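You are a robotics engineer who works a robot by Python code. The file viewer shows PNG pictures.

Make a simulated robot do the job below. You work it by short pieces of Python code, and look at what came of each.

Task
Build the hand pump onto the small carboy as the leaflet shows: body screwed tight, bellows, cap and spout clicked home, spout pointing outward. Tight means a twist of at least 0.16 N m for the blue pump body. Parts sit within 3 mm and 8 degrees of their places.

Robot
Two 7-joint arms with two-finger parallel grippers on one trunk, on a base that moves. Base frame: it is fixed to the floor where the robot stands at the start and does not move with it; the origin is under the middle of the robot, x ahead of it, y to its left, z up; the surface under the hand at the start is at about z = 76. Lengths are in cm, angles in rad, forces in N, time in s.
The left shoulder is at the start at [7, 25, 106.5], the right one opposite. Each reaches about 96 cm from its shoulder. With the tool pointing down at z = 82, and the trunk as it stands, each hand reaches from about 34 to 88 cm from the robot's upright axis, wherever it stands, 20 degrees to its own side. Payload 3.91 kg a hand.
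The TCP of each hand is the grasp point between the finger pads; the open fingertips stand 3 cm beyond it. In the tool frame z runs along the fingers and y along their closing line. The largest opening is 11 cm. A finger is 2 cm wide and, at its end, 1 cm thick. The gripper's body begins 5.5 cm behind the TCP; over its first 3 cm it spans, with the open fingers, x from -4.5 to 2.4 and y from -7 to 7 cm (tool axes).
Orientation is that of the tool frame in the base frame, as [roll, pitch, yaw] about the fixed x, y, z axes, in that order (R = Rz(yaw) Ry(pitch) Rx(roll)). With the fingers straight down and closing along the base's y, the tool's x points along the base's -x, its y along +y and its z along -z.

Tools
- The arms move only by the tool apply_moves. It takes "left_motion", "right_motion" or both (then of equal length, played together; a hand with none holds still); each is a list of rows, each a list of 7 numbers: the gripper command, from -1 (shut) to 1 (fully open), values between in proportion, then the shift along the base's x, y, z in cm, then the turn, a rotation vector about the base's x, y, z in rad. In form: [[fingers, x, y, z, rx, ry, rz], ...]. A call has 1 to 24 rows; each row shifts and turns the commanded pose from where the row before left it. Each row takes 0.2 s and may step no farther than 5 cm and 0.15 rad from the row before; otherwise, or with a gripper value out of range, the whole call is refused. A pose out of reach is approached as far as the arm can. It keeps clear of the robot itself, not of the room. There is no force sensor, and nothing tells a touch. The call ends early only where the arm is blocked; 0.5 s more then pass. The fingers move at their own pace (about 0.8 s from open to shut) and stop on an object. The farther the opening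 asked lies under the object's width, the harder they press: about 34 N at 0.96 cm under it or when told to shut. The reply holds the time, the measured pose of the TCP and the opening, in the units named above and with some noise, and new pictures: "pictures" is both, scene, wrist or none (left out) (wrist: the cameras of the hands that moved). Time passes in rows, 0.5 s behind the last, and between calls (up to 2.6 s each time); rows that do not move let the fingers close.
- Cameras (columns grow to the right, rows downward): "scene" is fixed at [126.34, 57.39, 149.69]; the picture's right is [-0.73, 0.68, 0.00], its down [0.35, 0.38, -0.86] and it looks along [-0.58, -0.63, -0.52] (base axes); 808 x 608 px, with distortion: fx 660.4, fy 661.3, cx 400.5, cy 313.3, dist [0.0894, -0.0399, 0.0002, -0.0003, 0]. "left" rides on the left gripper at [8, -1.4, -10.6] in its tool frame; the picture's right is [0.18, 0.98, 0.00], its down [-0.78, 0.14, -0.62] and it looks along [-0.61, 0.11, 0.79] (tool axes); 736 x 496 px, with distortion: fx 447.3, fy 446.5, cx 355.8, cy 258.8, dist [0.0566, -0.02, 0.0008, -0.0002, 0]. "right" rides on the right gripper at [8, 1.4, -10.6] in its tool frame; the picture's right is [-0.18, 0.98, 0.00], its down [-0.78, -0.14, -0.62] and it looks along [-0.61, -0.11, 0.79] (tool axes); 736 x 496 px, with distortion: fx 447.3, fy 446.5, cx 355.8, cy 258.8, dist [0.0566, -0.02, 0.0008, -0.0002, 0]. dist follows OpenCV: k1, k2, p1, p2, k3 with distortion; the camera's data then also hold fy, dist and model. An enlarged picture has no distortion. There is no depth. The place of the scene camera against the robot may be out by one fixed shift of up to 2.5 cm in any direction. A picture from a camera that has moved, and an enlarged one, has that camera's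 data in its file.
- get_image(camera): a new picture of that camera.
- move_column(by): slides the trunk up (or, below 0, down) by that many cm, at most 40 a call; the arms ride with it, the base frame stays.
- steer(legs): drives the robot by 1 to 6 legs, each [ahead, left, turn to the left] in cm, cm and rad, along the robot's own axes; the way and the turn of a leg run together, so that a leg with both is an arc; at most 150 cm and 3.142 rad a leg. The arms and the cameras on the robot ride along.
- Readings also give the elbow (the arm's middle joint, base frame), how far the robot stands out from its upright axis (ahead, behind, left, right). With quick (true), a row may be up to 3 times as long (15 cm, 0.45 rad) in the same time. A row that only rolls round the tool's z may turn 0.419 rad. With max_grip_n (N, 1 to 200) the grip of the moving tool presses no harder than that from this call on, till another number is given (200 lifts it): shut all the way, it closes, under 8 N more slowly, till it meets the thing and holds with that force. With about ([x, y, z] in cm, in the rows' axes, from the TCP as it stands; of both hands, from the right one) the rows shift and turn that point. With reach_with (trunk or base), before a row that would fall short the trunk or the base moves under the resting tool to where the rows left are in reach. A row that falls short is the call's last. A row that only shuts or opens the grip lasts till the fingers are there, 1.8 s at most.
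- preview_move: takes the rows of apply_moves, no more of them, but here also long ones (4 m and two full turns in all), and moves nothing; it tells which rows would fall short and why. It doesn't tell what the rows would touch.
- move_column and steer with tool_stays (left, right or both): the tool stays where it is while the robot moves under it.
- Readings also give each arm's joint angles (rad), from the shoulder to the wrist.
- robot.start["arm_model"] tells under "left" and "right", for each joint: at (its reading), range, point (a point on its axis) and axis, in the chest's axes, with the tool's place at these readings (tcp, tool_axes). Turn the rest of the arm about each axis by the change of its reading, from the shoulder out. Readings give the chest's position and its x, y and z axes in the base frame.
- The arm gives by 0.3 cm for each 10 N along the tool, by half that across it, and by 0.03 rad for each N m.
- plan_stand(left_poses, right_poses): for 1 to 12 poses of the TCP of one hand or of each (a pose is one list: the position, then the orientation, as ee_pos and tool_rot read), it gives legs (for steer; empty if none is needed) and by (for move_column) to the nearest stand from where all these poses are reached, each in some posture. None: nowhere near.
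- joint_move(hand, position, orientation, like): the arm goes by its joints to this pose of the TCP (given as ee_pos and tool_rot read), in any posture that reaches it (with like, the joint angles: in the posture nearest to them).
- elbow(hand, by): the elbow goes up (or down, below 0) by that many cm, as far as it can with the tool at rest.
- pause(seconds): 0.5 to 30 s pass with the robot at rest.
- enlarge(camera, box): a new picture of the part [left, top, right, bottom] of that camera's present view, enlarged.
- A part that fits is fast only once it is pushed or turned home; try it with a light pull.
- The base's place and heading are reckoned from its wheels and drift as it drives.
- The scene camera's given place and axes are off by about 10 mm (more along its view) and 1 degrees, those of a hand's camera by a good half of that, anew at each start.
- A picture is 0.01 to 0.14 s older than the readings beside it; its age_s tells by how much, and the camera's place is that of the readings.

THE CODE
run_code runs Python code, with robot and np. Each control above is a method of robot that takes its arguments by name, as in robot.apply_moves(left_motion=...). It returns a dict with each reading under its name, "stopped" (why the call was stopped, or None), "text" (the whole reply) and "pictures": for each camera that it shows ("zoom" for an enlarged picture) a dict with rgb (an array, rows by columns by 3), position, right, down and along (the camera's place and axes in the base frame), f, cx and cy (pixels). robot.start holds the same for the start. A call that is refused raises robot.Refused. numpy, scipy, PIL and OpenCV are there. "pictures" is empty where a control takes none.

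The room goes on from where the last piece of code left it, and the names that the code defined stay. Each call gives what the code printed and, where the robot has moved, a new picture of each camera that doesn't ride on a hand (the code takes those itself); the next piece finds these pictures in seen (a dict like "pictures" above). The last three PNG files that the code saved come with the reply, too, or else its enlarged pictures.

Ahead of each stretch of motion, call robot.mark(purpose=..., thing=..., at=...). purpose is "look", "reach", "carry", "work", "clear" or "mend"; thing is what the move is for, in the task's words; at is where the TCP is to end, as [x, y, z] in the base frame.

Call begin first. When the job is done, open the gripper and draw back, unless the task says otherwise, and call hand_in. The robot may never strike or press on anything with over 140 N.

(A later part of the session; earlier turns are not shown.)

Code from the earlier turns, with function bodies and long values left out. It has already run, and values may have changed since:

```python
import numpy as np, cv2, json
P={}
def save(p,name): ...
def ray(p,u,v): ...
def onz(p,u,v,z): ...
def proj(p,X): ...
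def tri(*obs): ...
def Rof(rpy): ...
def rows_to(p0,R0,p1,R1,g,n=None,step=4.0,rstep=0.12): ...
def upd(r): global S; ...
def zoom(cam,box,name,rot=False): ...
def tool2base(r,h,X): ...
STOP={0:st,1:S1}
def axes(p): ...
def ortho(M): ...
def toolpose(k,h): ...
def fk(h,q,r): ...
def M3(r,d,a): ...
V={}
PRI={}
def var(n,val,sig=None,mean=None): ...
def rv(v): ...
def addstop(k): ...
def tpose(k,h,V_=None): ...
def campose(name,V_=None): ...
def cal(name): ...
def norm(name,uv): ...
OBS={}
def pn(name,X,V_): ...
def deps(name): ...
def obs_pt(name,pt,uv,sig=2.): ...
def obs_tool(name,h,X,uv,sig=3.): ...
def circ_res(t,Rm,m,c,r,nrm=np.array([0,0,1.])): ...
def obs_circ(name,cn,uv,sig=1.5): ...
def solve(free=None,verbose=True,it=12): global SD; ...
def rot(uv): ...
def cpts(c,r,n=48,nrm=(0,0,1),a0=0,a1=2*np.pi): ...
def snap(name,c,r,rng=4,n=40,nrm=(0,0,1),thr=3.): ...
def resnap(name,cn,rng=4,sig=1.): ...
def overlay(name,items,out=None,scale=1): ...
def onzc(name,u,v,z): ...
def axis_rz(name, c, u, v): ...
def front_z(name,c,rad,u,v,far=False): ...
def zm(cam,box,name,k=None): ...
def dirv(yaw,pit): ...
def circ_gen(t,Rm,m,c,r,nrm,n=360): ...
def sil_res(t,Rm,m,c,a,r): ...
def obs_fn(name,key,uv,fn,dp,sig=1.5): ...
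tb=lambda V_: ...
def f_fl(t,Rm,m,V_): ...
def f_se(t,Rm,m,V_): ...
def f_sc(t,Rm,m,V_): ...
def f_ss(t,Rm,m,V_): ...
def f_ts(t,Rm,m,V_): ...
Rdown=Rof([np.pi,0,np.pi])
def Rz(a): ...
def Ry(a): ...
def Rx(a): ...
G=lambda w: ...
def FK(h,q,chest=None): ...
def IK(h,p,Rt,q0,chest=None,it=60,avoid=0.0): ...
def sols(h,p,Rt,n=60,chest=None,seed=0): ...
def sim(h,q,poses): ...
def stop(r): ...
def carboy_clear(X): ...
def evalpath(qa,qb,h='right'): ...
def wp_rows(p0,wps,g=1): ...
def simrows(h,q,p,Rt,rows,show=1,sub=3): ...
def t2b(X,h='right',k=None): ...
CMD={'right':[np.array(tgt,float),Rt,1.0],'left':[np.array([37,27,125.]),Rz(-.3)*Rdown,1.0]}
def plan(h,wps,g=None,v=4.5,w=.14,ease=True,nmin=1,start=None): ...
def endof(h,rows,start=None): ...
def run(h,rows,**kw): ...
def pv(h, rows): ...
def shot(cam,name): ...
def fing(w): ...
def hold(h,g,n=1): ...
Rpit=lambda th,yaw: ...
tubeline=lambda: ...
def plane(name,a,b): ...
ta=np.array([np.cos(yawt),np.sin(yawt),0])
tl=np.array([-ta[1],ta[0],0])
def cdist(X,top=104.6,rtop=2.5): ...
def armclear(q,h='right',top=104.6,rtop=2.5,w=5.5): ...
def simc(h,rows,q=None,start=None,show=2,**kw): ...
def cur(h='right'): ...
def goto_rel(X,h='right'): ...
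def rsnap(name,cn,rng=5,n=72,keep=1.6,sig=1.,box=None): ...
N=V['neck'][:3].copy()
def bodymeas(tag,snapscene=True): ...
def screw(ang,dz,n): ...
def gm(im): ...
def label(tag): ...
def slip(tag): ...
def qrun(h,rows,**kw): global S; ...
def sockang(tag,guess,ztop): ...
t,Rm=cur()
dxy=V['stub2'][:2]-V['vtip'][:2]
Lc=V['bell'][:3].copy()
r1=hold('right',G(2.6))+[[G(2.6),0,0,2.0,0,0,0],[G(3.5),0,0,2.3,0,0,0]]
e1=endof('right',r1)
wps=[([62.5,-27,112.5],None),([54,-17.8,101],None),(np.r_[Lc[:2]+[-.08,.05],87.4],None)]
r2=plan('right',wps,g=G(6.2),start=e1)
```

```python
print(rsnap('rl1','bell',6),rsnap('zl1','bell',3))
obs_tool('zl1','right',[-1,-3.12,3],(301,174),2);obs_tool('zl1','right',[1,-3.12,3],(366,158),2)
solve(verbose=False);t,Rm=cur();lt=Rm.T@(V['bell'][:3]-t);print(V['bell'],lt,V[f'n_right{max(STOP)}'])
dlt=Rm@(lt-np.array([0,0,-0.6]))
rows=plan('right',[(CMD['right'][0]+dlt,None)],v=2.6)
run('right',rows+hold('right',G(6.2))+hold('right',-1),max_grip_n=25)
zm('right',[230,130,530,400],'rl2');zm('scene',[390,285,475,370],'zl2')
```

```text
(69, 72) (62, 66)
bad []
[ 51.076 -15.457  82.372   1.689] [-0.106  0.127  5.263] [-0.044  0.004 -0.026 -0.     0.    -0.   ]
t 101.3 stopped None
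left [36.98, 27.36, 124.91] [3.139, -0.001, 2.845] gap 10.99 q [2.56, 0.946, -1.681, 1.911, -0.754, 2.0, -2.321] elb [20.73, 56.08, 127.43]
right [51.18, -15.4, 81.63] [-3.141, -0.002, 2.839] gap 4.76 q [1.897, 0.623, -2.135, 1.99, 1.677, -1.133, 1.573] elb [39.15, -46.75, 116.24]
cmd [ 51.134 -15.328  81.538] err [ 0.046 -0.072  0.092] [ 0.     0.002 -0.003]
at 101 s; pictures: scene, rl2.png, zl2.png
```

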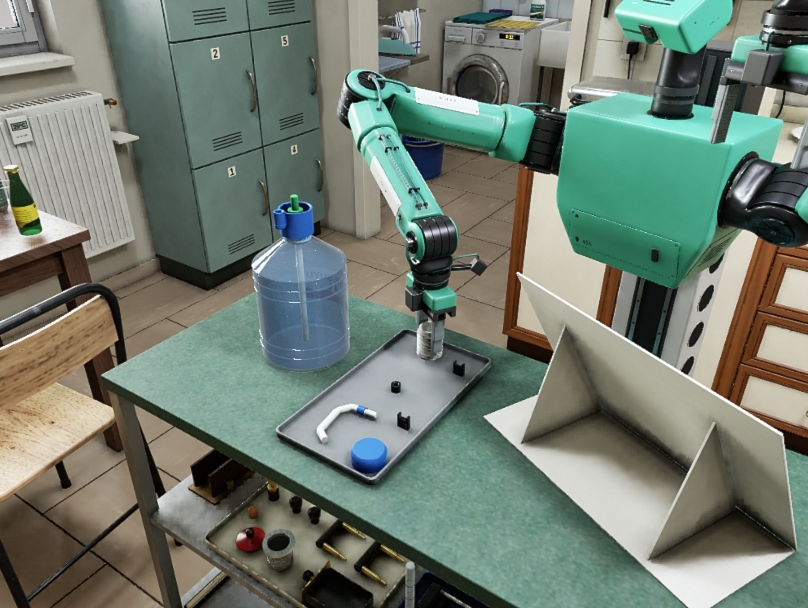

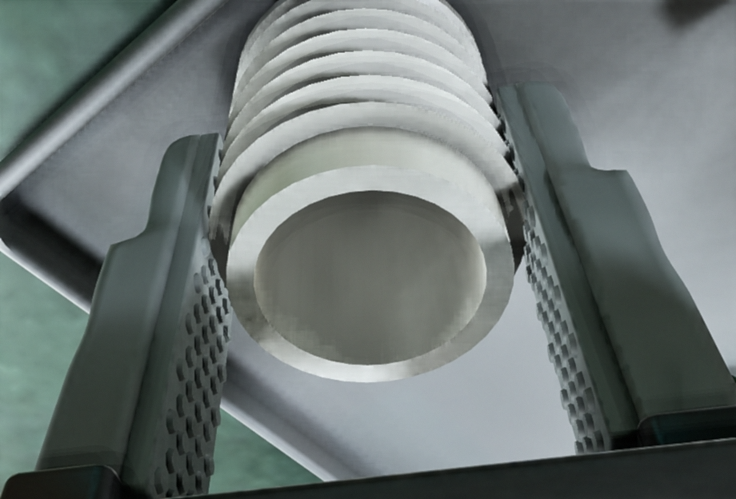

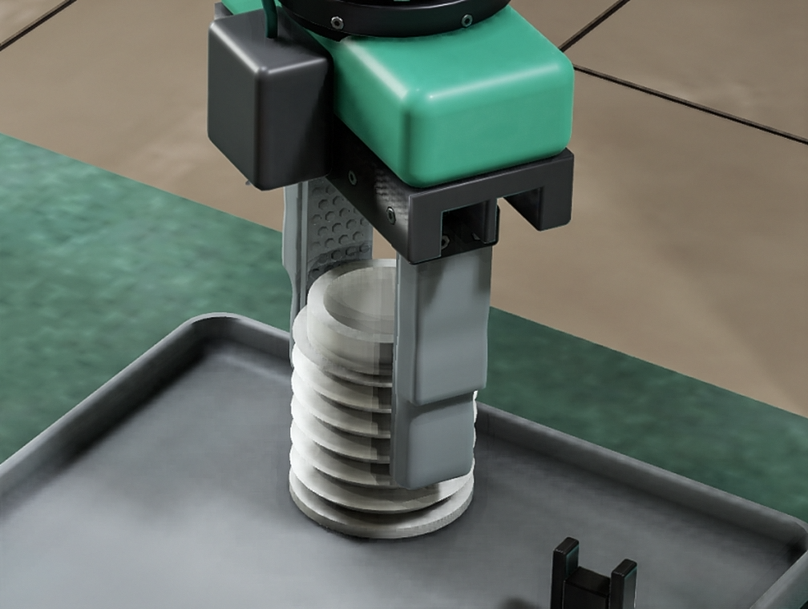

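```python
robot.mark(purpose='carry',thing='white bellows into the body',at=[67.08,-33.42,108.9])
pc=CMD['right'][0]
wps=[(pc+[0,0,5],None),([53.5,-18,102],None),([59.5,-25,113],None),([64.8,-31,115],None),([67.05,-33.33,113.7],None)]
rows=plan('right',wps,g=-1)
e=CMD['right']
for r_ in rows:
    e=endof('right',[r_],e);print(e[0],round(float(cdist(cpts(e[0]-[0,0,5.3],2.5,12),107.5,3).min()),1))
if pv('right',rows):
    run('right',rows)
    zm('right',[200,10,560,400],'rl3');zm('scene',[245,150,345,235],'zl3')
```

```text
[ 51.134 -15.328  84.125] 13.1
[ 51.183 -15.383  88.436] 13.0
[ 51.596 -15.847  92.701] 12.4
[ 52.311 -16.653  96.875] 11.3
[ 53.235 -17.698 100.955] 9.9
[ 54.409 -19.053 104.871] 9.2
[ 55.984 -20.901 108.429] 9.8
[ 57.944 -23.196 111.499] 8.3
[ 60.402 -26.041 113.566] 4.6
[ 63.129 -29.158 114.747] 2.0
[ 65.996 -32.258 114.544] 1.7
[ 67.05 -33.33 113.7 ] 0.9
every row is in reach
t 104.7 stopped None
left [37.0, 27.3, 124.93] [3.139, -0.001, 2.845] gap 10.99 q [2.562, 0.944, -1.681, 1.908, -0.752, 2.002, -2.321] elb [21.12, 56.47, 127.78]
right [66.97, -33.36, 113.94] [-3.139, -0.002, 2.839] gap 4.76 q [2.192, 0.674, -1.943, 1.204, 2.0, -1.777, 0.787] elb [33.81, -48.64, 124.77]
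cmd [ 67.05 -33.33 113.7 ] err [-0.08 -0.03  0.24] [-0.002  0.003 -0.003]
at 105 s; pictures: scene, rl3.png, zl3.png
```

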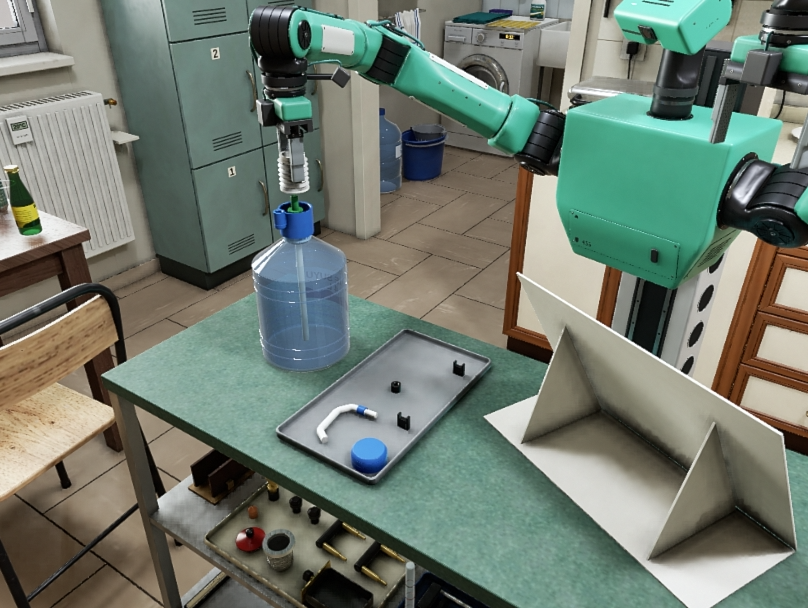

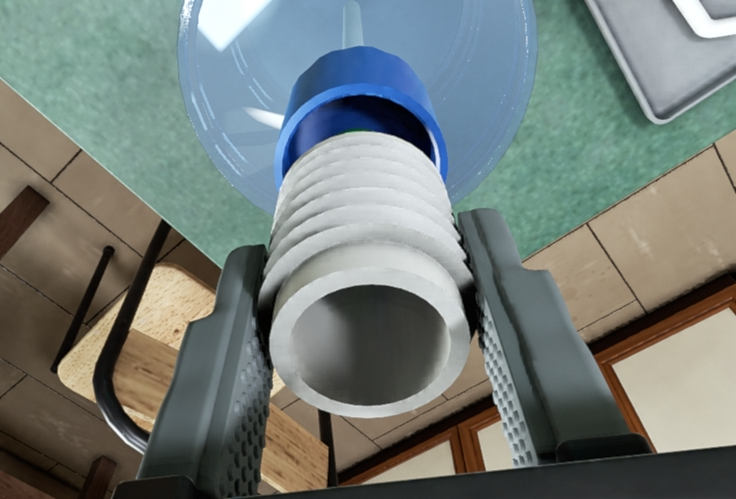

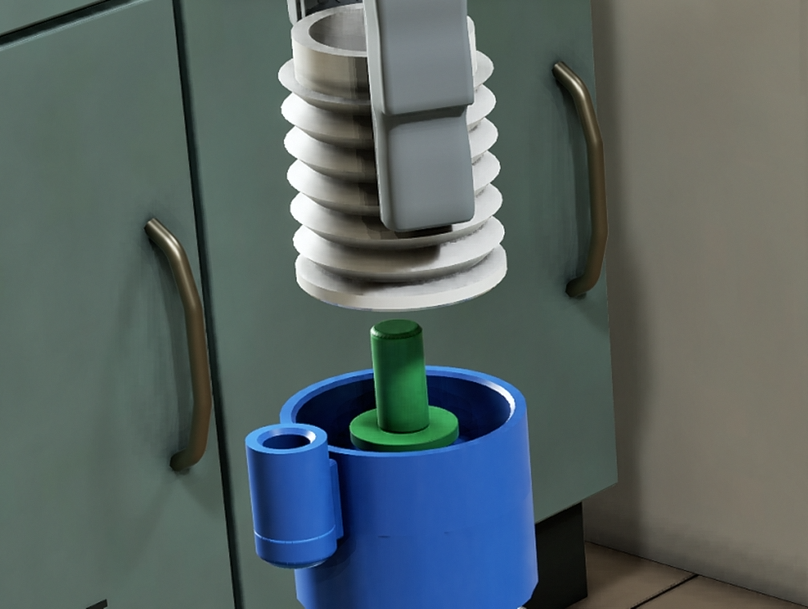

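```python
t,Rm=cur()
var('lh',np.r_[t+Rm@[0,0,-.74],1.689]);PRI['lh']=(V['lh'].copy(),np.array([1,1,.3,.01]))
var('lb',np.r_[t+Rm@[0,0,5.2],2.46]);PRI['lb']=(V['lb'].copy(),np.array([1,1,.3,.03]))
obs_circ('rl3','lh',[(291,345),(370,285),(449,340),(370,406),(320,298),(430,385)],1.5)
obs_circ('zl3','lh',[(307,36),(330,17),(340,50)],2)
obs_circ('zl3','lb',[(296,278),(330,300),(400,310),(470,297),(507,269)],2)
obs_circ('rl3','lb',[(362,131),(310,150),(420,153)],2)
OBS['laxis']=(lambda V_:(V_['lh'][:3]-V_['lb'][:3]-[0,0,5.95])/np.array([.05,.05,.1]),['lh','lb'])
solve(verbose=False);print(rsnap('rl3','lh',3),rsnap('rl3','bf',4),rsnap('zl3','bf',3));solve(verbose=False)
t,Rm=cur();print(V['lh'],V['lb'],V['bf'],Rm.T@(V['lh'][:3]-t),V[f'n_right{max(STOP)}'])
overlay('rl3',[cpts(V['lh'],1.689),cpts(V['lb'],V['lb'][3]),cpts(V['bf'],2.94)]);overlay('zl3',[cpts(V['lh'],1.689),cpts(V['lb'],V['lb'][3]),cpts(V['bf'],2.94)])
```

```text
bad []
(65, 72) (48, 65) (59, 61)
bad []
[ 66.889 -33.328 114.527   1.694] [ 66.866 -33.326 108.644   2.463] [ 67.08  -33.415 105.198   2.942] [ 0.099 -0.017 -0.613] [ 0.017  0.017 -0.027  0.    -0.    -0.   ]
at 105 s; pictures: rl3_o.png, zl3_o.png
```

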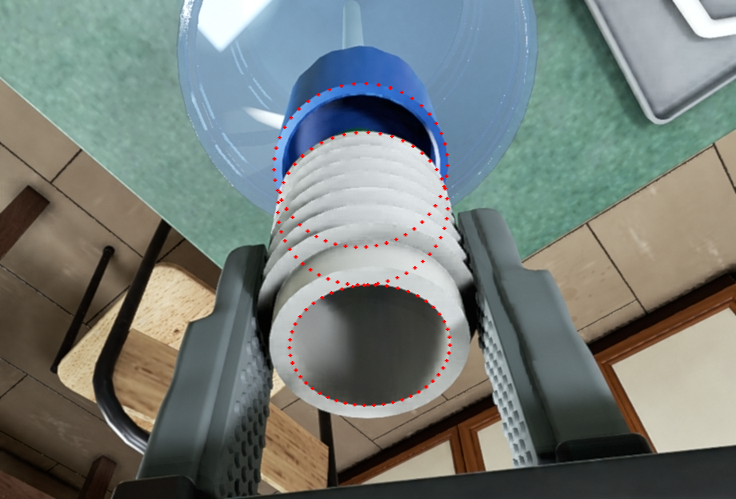

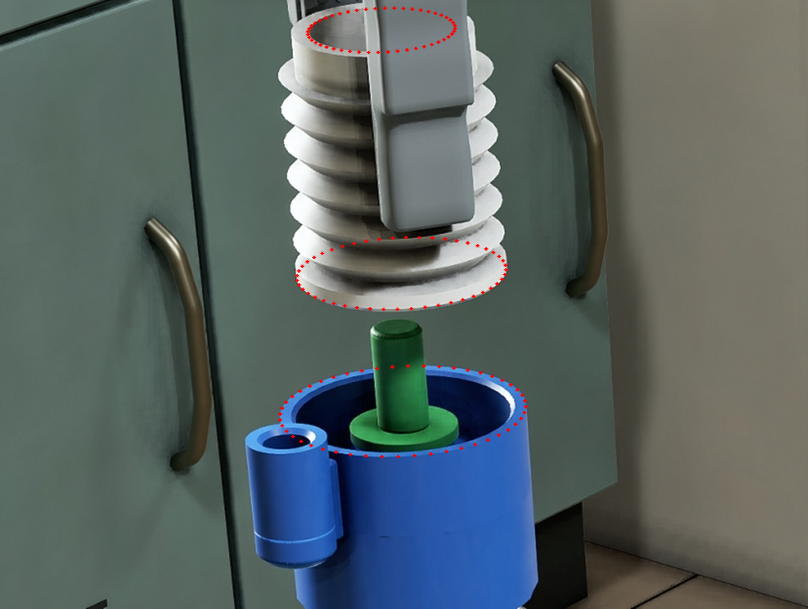

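```python
lt=Rm.T@(V['lh'][:3]-t)
dxy=V['bf'][:2]-V['lb'][:2]
run('right',[[-1,*dxy,-1.5,0,0,0],[-1,0,0,-1.2,0,0,0],[-1,0,0,-.6,0,0,0],[-1,0,0,-.5,0,0,0],[-1,0,0,-.4,0,0,0]])
def meas(tag,cn,guess_tool,r,rng=6,sc=True):
    zm('right',[200,10,560,400],'rl'+tag);zm('scene',[245,150,345,235],'zl'+tag)
    t,Rm=cur();n=cn+tag;var(n,np.r_[t+Rm@guess_tool,r]);PRI[n]=(V[n].copy(),np.array([.2,.2,.5,.003]))
    a_=rsnap('rl'+tag,n,rng);b_=rsnap('rl'+tag,'bf',5)
    solve(free=[n,f'n_right{max(STOP)}'],verbose=False);t,Rm=cur()
    print(a_,b_,cn,V[n],'in tool',Rm.T@(V[n][:3]-t),'tcp',t)
    overlay('rl'+tag,[cpts(V[n],r),cpts(V['bf'],2.94)]);overlay('zl'+tag,[cpts(V[n],r)])
    del OBS[('rl'+tag,n)],OBS[('rl'+tag,'bf')]
meas('4','l',lt,1.694)
```

```text
t 106.1 stopped None
left [37.01, 27.3, 124.92] [3.139, -0.001, 2.845] gap 10.99 q [2.562, 0.944, -1.681, 1.908, -0.752, 2.002, -2.321] elb [20.94, 56.04, 127.4]
right [67.35, -33.47, 109.71] [-3.139, -0.002, 2.839] gap 4.76 q [2.15, 0.702, -1.963, 1.264, 1.981, -1.703, 0.806] elb [33.94, -49.55, 123.27]
cmd [ 67.264 -33.419 109.5  ] err [ 0.086 -0.051  0.21 ] [-0.002  0.003 -0.003]
bad []
(63, 72) (40, 56) l [ 67.227 -33.422 110.349   1.694] in tool [ 0.113 -0.015 -0.632] tcp [ 67.337 -33.443 109.717]
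at 106 s; pictures: scene, zl4.png, rl4_o.png, zl4_o.png
```

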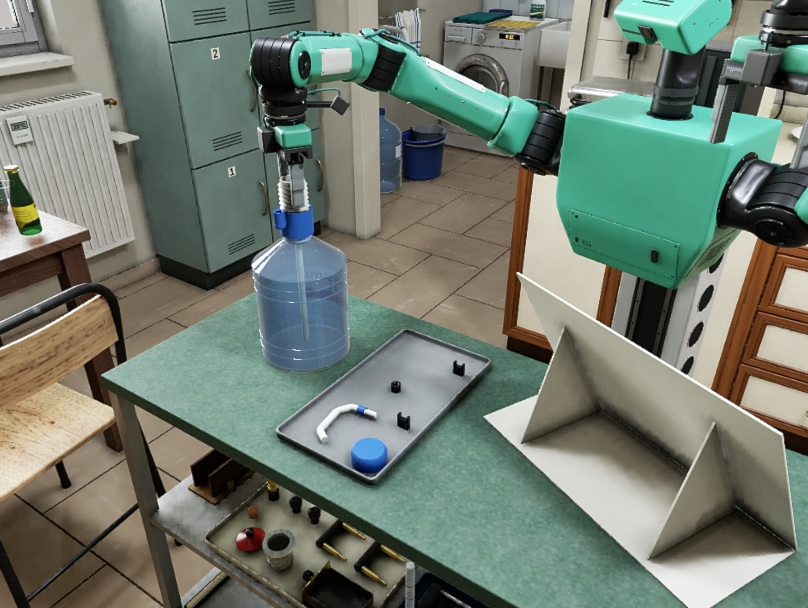

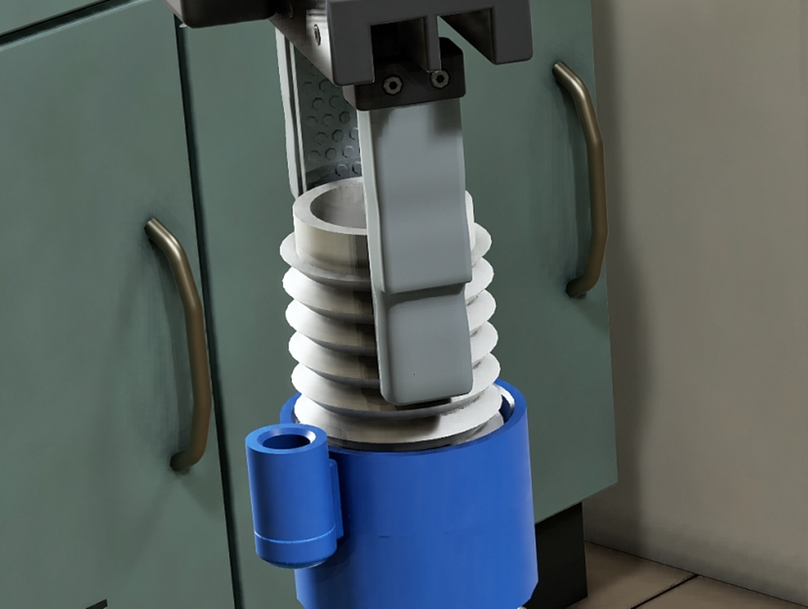

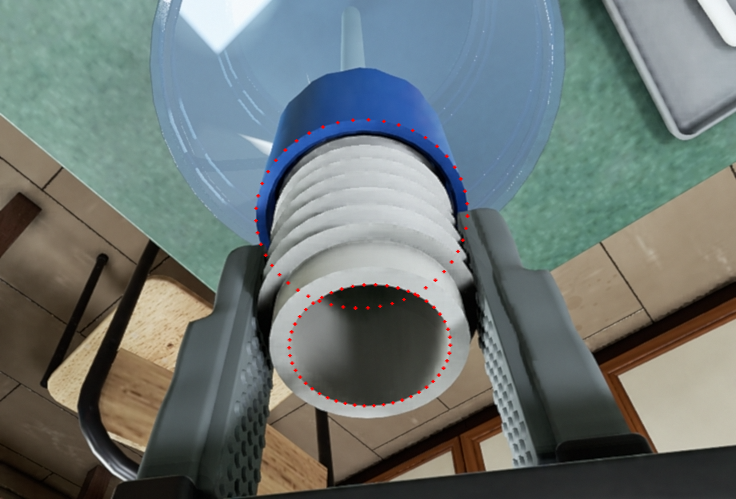

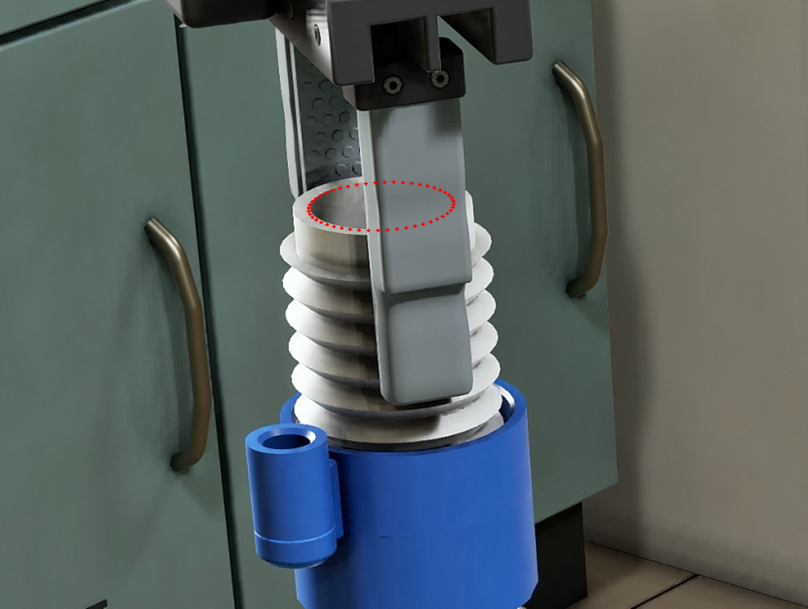

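```python
robot.mark(purpose='work',thing='click the bellows home',at=[67.2,-33.45,109])
run('right',[[-1,-.12,0,-.4,0,0,0],[-1,0,0,-.4,0,0,0],[-1,0,0,-.4,0,0,0],[-1,0,0,-.3,0,0,0]])
meas('5','l',lt,1.694)
```

```text
t 107.2 stopped None
left [36.98, 27.31, 124.91] [3.139, -0.001, 2.845] gap 10.99 q [2.56, 0.944, -1.681, 1.908, -0.754, 2.0, -2.321] elb [21.2, 56.03, 127.24]
right [67.21, -33.51, 108.79] [-3.141, -0.001, 2.839] gap 4.76 q [2.138, 0.712, -1.96, 1.281, 1.97, -1.691, 0.813] elb [34.29, -49.85, 122.75]
cmd [ 67.144 -33.419 108.   ] err [ 0.066 -0.091  0.79 ] [-0.     0.001 -0.003]
bad []
(66, 72) (44, 55) l [ 67.126 -33.435 109.52    1.694] in tool [ 0.12  -0.015 -0.641] tcp [ 67.245 -33.457 108.878]
at 107 s; pictures: scene, zl5.png, rl5_o.png, zl5_o.png
```

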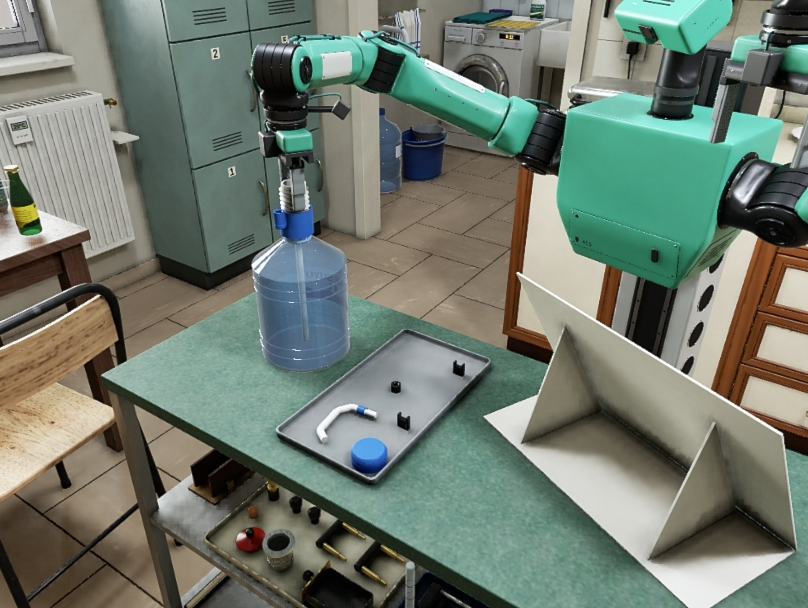

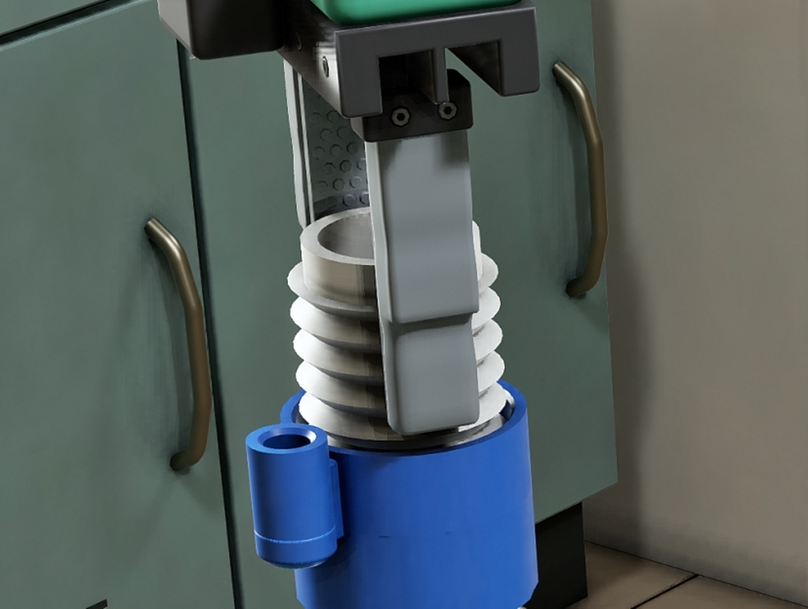

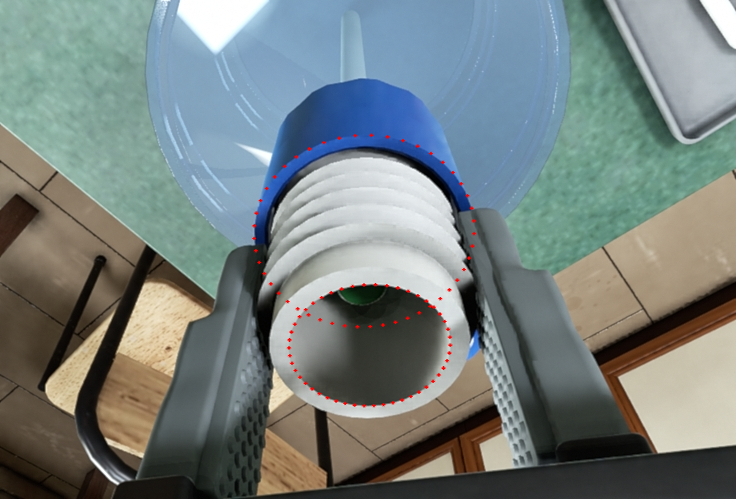

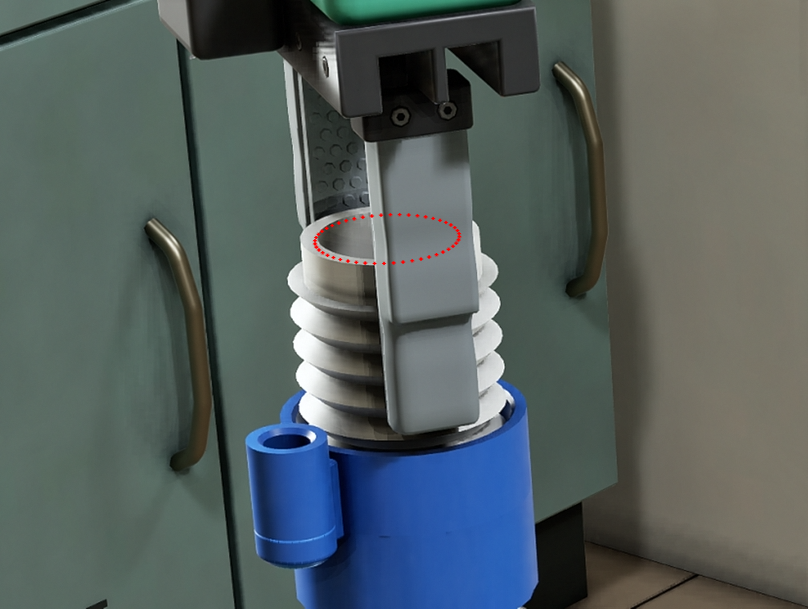

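```python
def shift(na,nb,box):
    l,t_,r_,b_=box;A=gm(P[na]['rgb']);B=gm(P[nb]['rgb'])
    m=cv2.matchTemplate(B[t_-30:b_+30,l-15:r_+15],A[t_:b_,l:r_],cv2.TM_CCOEFF_NORMED);_,mx,_,loc=cv2.minMaxLoc(m);return loc[0]-15,loc[1]-30,round(mx,2)
run('right',[[-1,0,0,.5,0,0,0],[-1,0,0,.45,0,0,0]])
meas('6','l',lt,1.694)
print('bellows shift px',shift('zl5','zl6',(280,215,360,300)),'body',shift('zl5','zl6',(240,415,335,470)))
```

```text
t 108.0 stopped None
left [37.08, 27.11, 124.96] [3.139, -0.001, 2.845] gap 10.99 q [2.56, 0.944, -1.681, 1.906, -0.752, 2.002, -2.321] elb [20.69, 56.3, 127.16]
right [67.23, -33.51, 108.79] [-3.141, -0.004, 2.839] gap 4.76 q [2.138, 0.71, -1.957, 1.281, 1.97, -1.696, 0.817] elb [34.29, -49.85, 122.75]
cmd [ 67.144 -33.419 108.95 ] err [ 0.086 -0.091 -0.16 ] [ 0.001  0.004 -0.003]
bad []
(65, 72) (39, 53) l [ 67.152 -33.443 109.486   1.694] in tool [ 0.107 -0.016 -0.625] tcp [ 67.256 -33.459 108.86 ]
bellows shift px (-1, 0, 0.98) body (0, 0, 0.99)
at 108 s; pictures: scene, zl6.png, rl6_o.png, zl6_o.png
```

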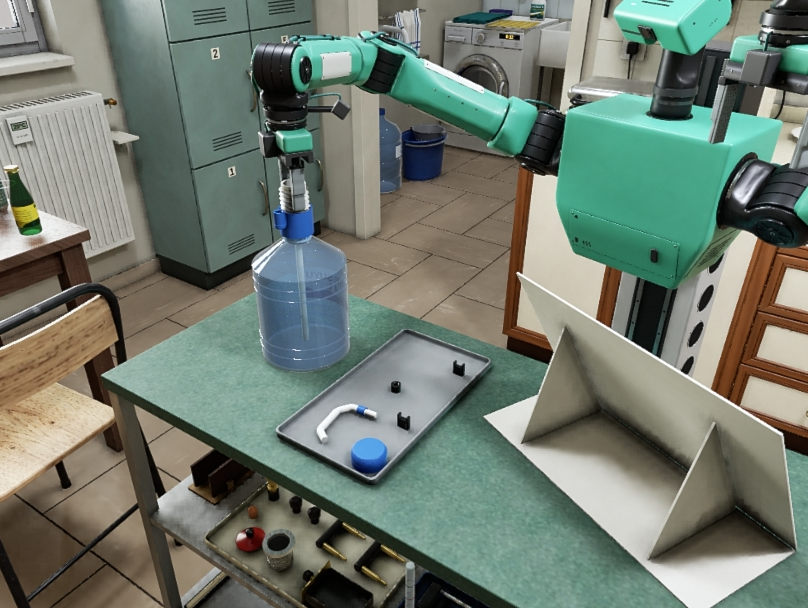

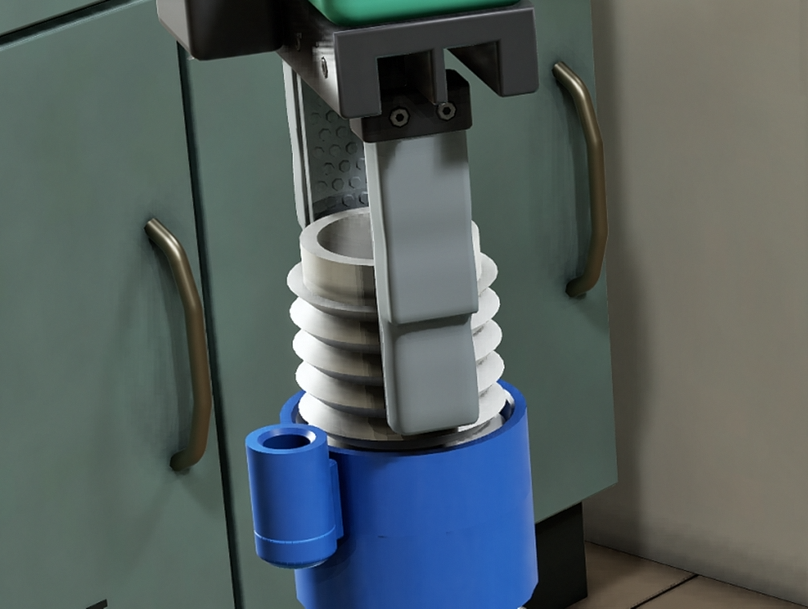

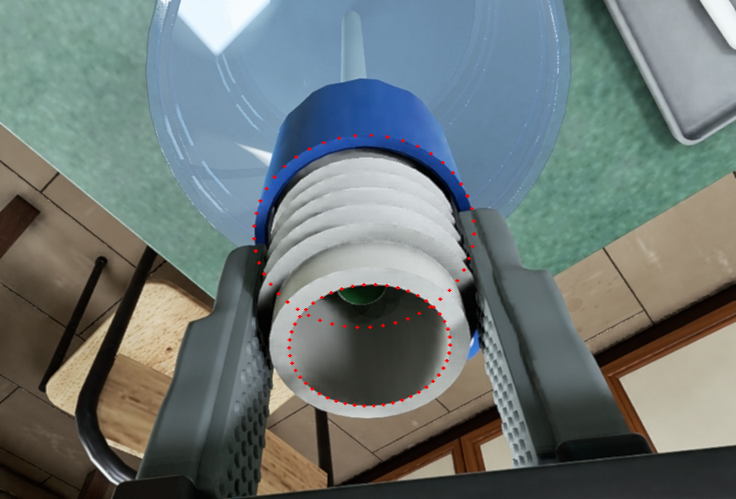

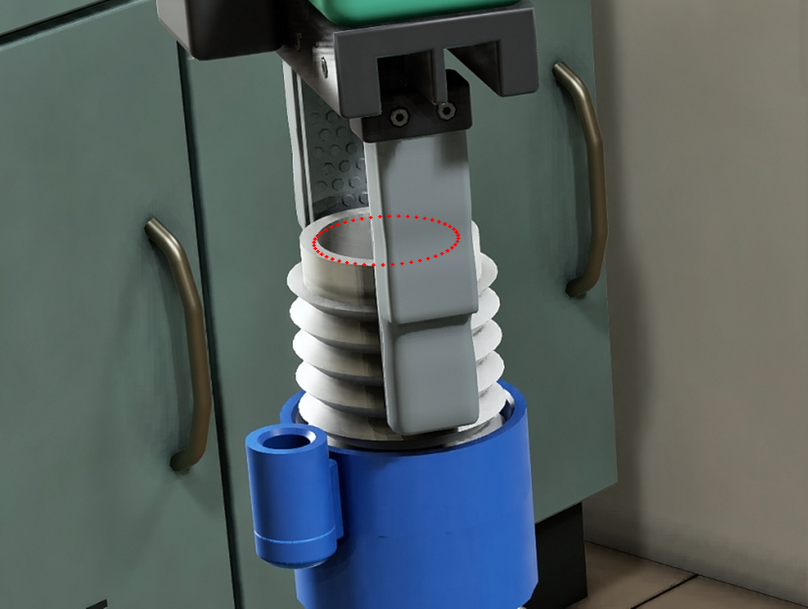

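```python
qrun('right',[[-1,0,0,.2,0,0,0]])
zm('scene',[245,150,345,235],'zl7')
print('bellows shift px',shift('zl5','zl7',(280,215,360,300)),'body',shift('zl5','zl7',(240,415,335,470)))
```

```text
t 108.4 None [67.22, -33.51, 108.79] q7 0.812 err [ 0.076 -0.091 -0.36 ] [ 0.     0.002 -0.003]
bellows shift px (-1, 0, 0.98) body (0, 0, 0.99)
at 108 s; pictures: scene, zl7.png
```

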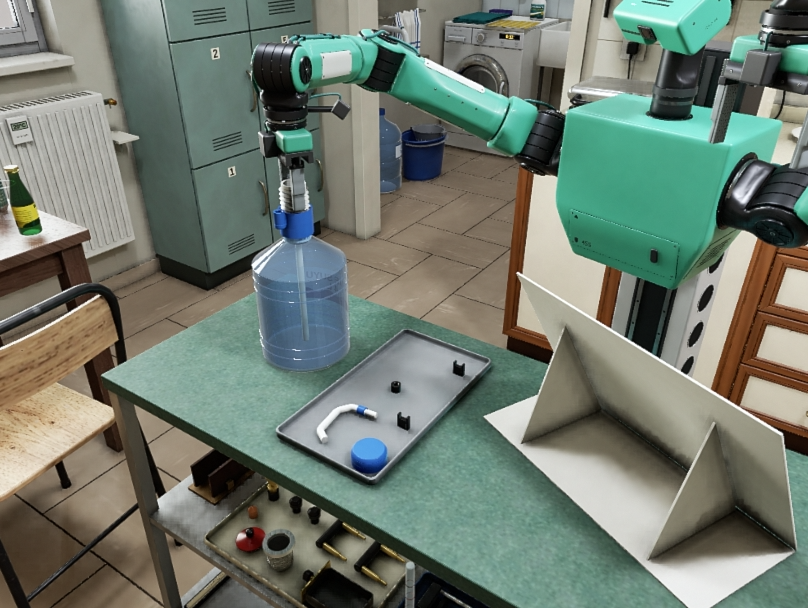

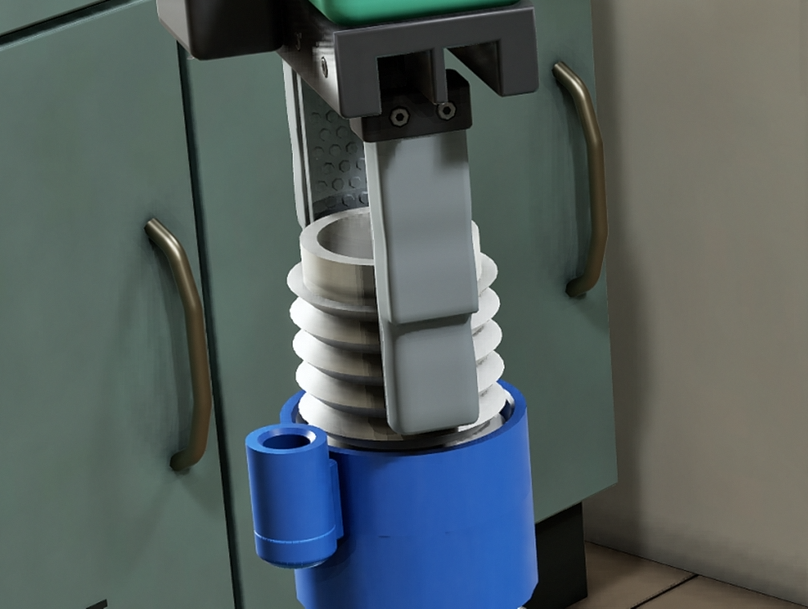

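```python
Cc=V['cap'][:3].copy();print(V['cap'])
zm('scene',[325,420,415,492],'zc0')
def al(X): return np.round([(X-Cc)@ta,(X-Cc)@tl],2)
for zz in (77.3,77.6):
    print(zz,'side',[al(onzc(n,*uv,zz)) for n,uv in [('right3',(243,5)),('right3',(290,170)),('left0',(209.6+650/5,500/5-.4)),('left0',(209.6+670/5,800/5-.4)),('z2',(600,456)),('z2',(780,265))]])
    print(zz,'end',[al(onzc(n,*uv,zz)) for n,uv in [('left0',(209.6+300/5,866/5-.4)),('left0',(209.6+600/5,856/5-.4)),('z2',(200,412)),('z2',(400,525)),('lt2',(200,410)),('lt2',(500,333))]])
overlay('zc0',[cpts(Cc,2.405),cpts(Cc-[0,0,.4],2.79),cpts(Cc-[0,0,2.45],2.79)])
print(al(V['tip']),al(V['plug']))
```

```text
[78.766 -0.934 78.822  2.406]
77.3 side [array([0.52, 3.74]), array([-6.14,  3.9 ]), array([-6.59,  3.47]), array([2.25, 3.49]), array([-1.16,  4.12]), array([-10.66,   3.92])]
77.3 end [array([ 3.98, -7.85]), array([4.  , 1.27]), array([ 3.71, -5.98]), array([4.03, 1.22]), array([ 4.09, -9.2 ]), array([4.2 , 0.86])]
77.6 side [array([0.56, 3.67]), array([-6.  ,  3.82]), array([-6.69,  3.49]), array([2.1 , 3.51]), array([-0.9,  4.3]), array([-10.36,   4.1 ])]
77.6 end [array([ 3.83, -7.78]), array([3.84, 1.29]), array([ 3.95, -5.75]), array([4.27, 1.42]), array([ 3.85, -8.95]), array([3.96, 1.06])]
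[ 0.88 -8.1 ] [-8.31 -4.68]
at 108 s; pictures: zc0.png, zc0_o.png
```

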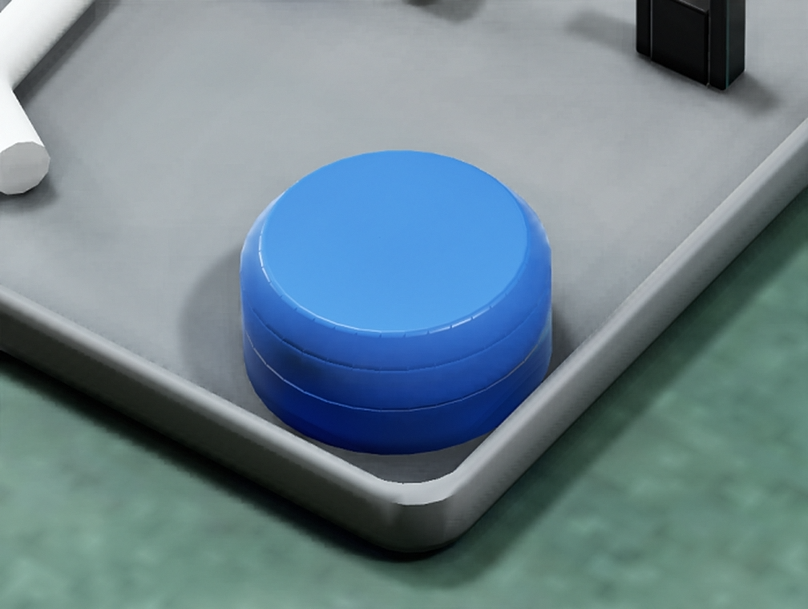

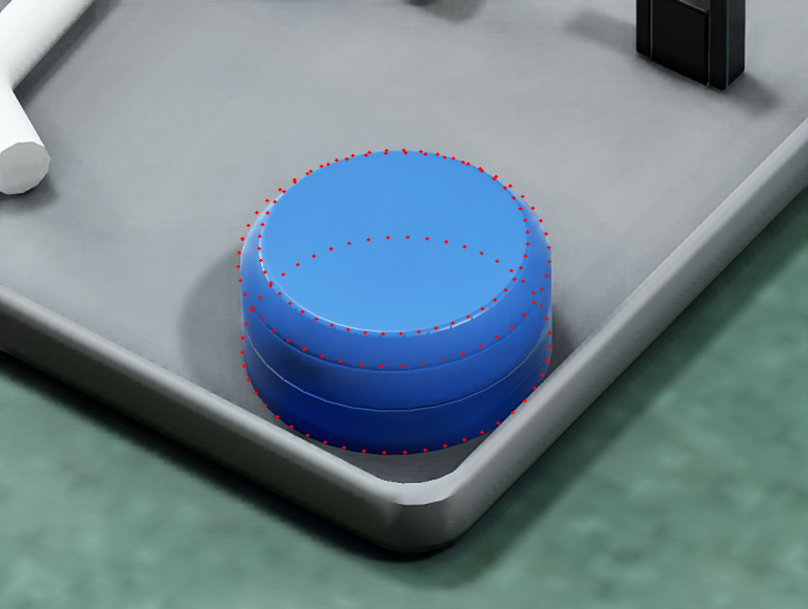

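```python
Rc_=Rz(1.07)*Rdown
r1=[[G(6.3),0,0,-.25,0,0,0],[G(6.3),0,0,0,0,0,0],[G(6.3),0,0,2.3,0,0,0],[G(6.3),0,0,2.8,0,0,0]]
e1=endof('right',r1)
wps=[([69,-24,114],Rz(0)*Rdown),([74,-9,102],Rz(.6)*Rdown),([78,-1.8,89],Rc_),(np.r_[Cc[:2]+[-.08,.08],84.0],Rc_)]
r2=plan('right',wps,g=G(6.3),start=e1)
simc('right',r1+r2+[[0,0,0,-3.5,0,0,0]],top=109.6,rtop=3,w=6.3)
ok=pv('right',r1+r2+[[0,0,0,-3.6,0,0,0]])
if ok:
    robot.mark(purpose='clear',thing='white bellows',at=[67.1,-33.4,114])
    run('right',r1,max_grip_n=200)
    robot.mark(purpose='reach',thing='blue cap',at=[Cc[0],Cc[1],80.5])
    run('right',r2)
    zm('right',[200,70,560,340],'rc1');zm('scene',[315,400,425,492],'zc1');zm('scene',[245,150,345,235],'zl8')
    overlay('rc1',[cpts(Cc,2.405)]);overlay('zc1',[cpts(Cc,2.405),t2b(fing(6.46))])
```

```text
0 [ 67.144 -33.419 108.9  ] [ 2.143  0.705 -1.985  1.273  1.986 -1.678  0.799] [ 34. -49. 123.] 0.0 [13.1  4.8  9.6  1.2]
2 [ 67.144 -33.419 111.2  ] [ 2.165  0.688 -1.976  1.235  1.999 -1.717  0.785] [ 34. -49. 124.] 0.01 [15.2  7.1 11.6  1.2]
4 [ 67.575 -30.898 114.   ] [ 2.179  0.624 -1.95   1.176  2.022 -1.758  0.726] [ 35. -47. 125.] 0.01 [17.4  9.9 14.5  1.4]
6 [ 69.283 -22.889 113.91 ] [ 2.131  0.478 -1.897  1.109  2.037 -1.748  0.551] [ 38. -42. 125.] 0.0 [17.1  9.8 16.   3.9]
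8 [ 71.344 -15.936 109.913] [ 2.045  0.353 -1.868  1.052  2.018 -1.691  0.364] [ 41. -37. 124.] 0.02 [14.3  9.9 15.2 11. ]
10 [ 73.392 -10.413 103.759] [ 1.94   0.244 -1.86   0.984  1.978 -1.615  0.167] [ 44. -33. 120.] 0.02 [11.2 14.6 14.7 13. ]
12 [75.728 -5.56  97.202] [ 1.823  0.114 -1.86   0.838  1.932 -1.554 -0.104] [ 46. -28. 116.] 0.0 [10.2 17.5 16.4 18. ]
14 [77.85  -2.023 89.771] [ 1.692 -0.022 -1.869  0.634  1.889 -1.495 -0.419] [ 47. -22. 111.] 0.0 [11.5 21.6 14.5 23.1]
16 [78.686 -0.854 84.   ] [ 1.596 -0.097 -1.888  0.497  1.868 -1.445 -0.499] [ 47. -19. 107.] 0.01 [12.  23.2 14.8 24.6]
17 [78.686 -0.854 80.5  ] [ 1.545 -0.112 -1.9    0.464  1.856 -1.406 -0.514] [ 47. -19. 105.] 0.01 [10.8 23.2 14.8 24.6]
every row is in reach
t 109.7 stopped None
left [36.98, 27.24, 124.92] [3.139, -0.001, 2.845] gap 10.99 q [2.562, 0.944, -1.681, 1.908, -0.752, 2.002, -2.321] elb [20.69, 56.3, 127.16]
right [67.12, -33.57, 113.99] [3.141, -0.002, 2.839] gap 6.35 q [2.19, 0.67, -1.941, 1.189, 2.0, -1.778, 0.778] elb [33.58, -48.2, 124.83]
cmd [ 67.144 -33.419 114.   ] err [-0.024 -0.151 -0.01 ] [ 0.001  0.002 -0.003]
t 113.4 stopped None
left [36.86, 27.22, 124.85] [3.14, -0.001, 2.845] gap 10.99 q [2.559, 0.948, -1.682, 1.918, -0.754, 1.995, -2.318] elb [21.07, 56.28, 127.51]
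right [78.74, -0.88, 84.1] [-3.139, -0.001, -2.074] gap 6.35 q [1.599, -0.079, -1.854, 0.532, 1.829, -1.447, -0.476] elb [46.56, -19.91, 107.25]
cmd [78.686 -0.854 84.   ] err [ 0.054 -0.026  0.1  ] [-0.002 -0.002 -0.002]
at 113 s; pictures: scene, zl8.png, rc1_o.png, zc1_o.png
```

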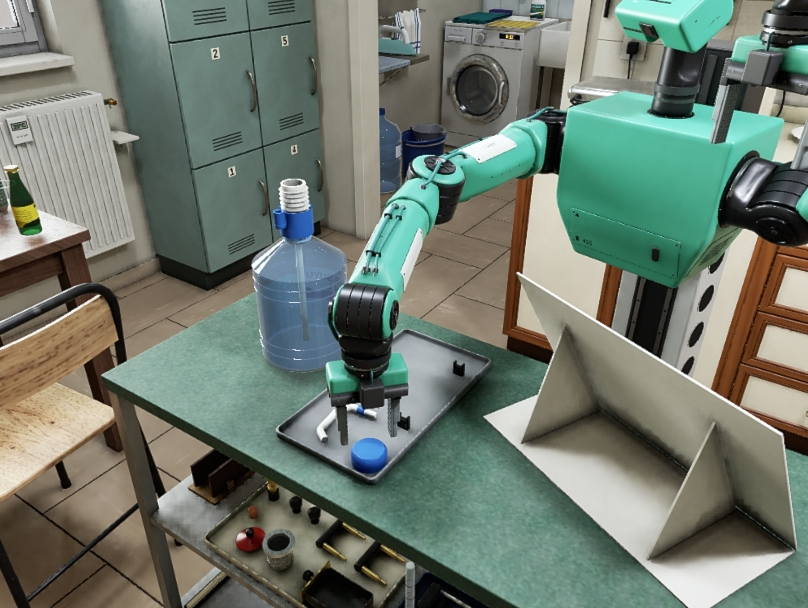

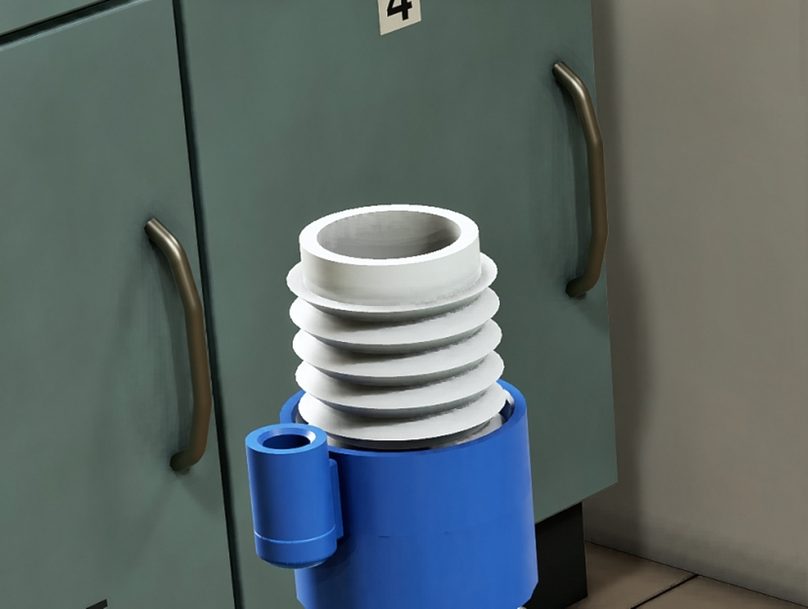

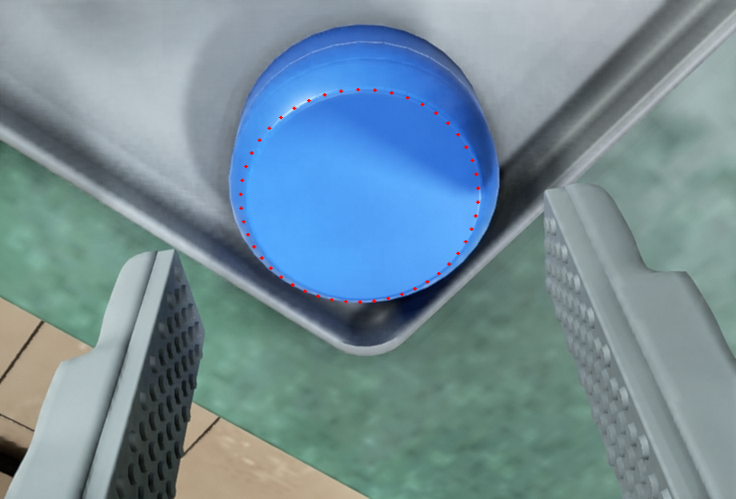

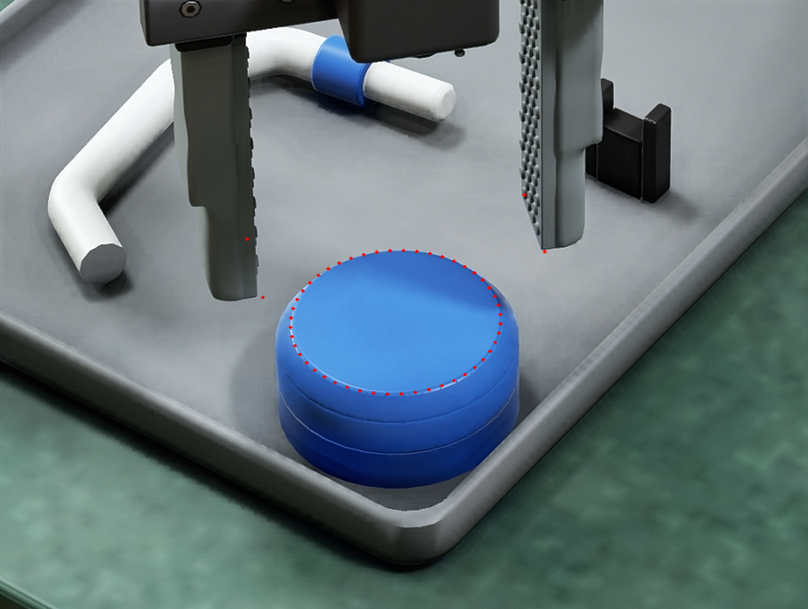

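```python
obs_tool('zc1','right',[-1,3.175,3],(542,249),2);obs_tool('zc1','right',[-1,-3.175,3],(257,297),2)
obs_circ('rc1','cap',[(245,195),(365,91),(481,195),(290,114),(450,125)],2.5);print(rsnap('zc1','cap',3))
solve(verbose=False);t,Rm=cur();ct=Rm.T@(V['cap'][:3]-t);print(V['cap'],ct,V[f'n_right{max(STOP)}'])
print('rim in tool',[ (Rm.T@(onzc('rc1',*uv,77.5)-t)).round(2) for uv in [(100,190),(220,262),(540,195),(640,100)]])
dlt=Rm@(ct-np.array([-.1,0,1.65]))
rows=plan('right',[(CMD['right'][0]+dlt,None)],v=1.8)
run('right',rows+hold('right',G(6.3))+hold('right',-1),max_grip_n=25)
zm('right',[200,100,560,370],'rc2');zm('scene',[315,400,425,492],'zc2')
```

```text
(58, 71)
bad []
[78.75  -0.917 78.832  2.398] [-0.002  0.027  5.264] [ 0.023 -0.041 -0.003 -0.     0.     0.   ]
rim in tool [array([ 0.68, -5.63,  6.61]), array([-1.59, -3.53,  6.6 ]), array([-1.16,  3.82,  6.59]), array([0.65, 5.87, 6.58])]
t 115.8 stopped None
left [36.86, 27.23, 124.84] [3.14, -0.001, 2.845] gap 10.99 q [2.559, 0.948, -1.682, 1.918, -0.754, 1.995, -2.318] elb [21.07, 56.28, 127.51]
right [78.64, -1.09, 80.43] [-3.14, -0.006, -2.075] gap 5.4 q [1.543, -0.087, -1.85, 0.51, 1.798, -1.412, -0.487] elb [46.76, -19.39, 105.08]
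cmd [78.622 -0.935 80.386] err [ 0.018 -0.155  0.044] [-0.006  0.001 -0.003]
at 116 s; pictures: scene, rc2.png, zc2.png
```

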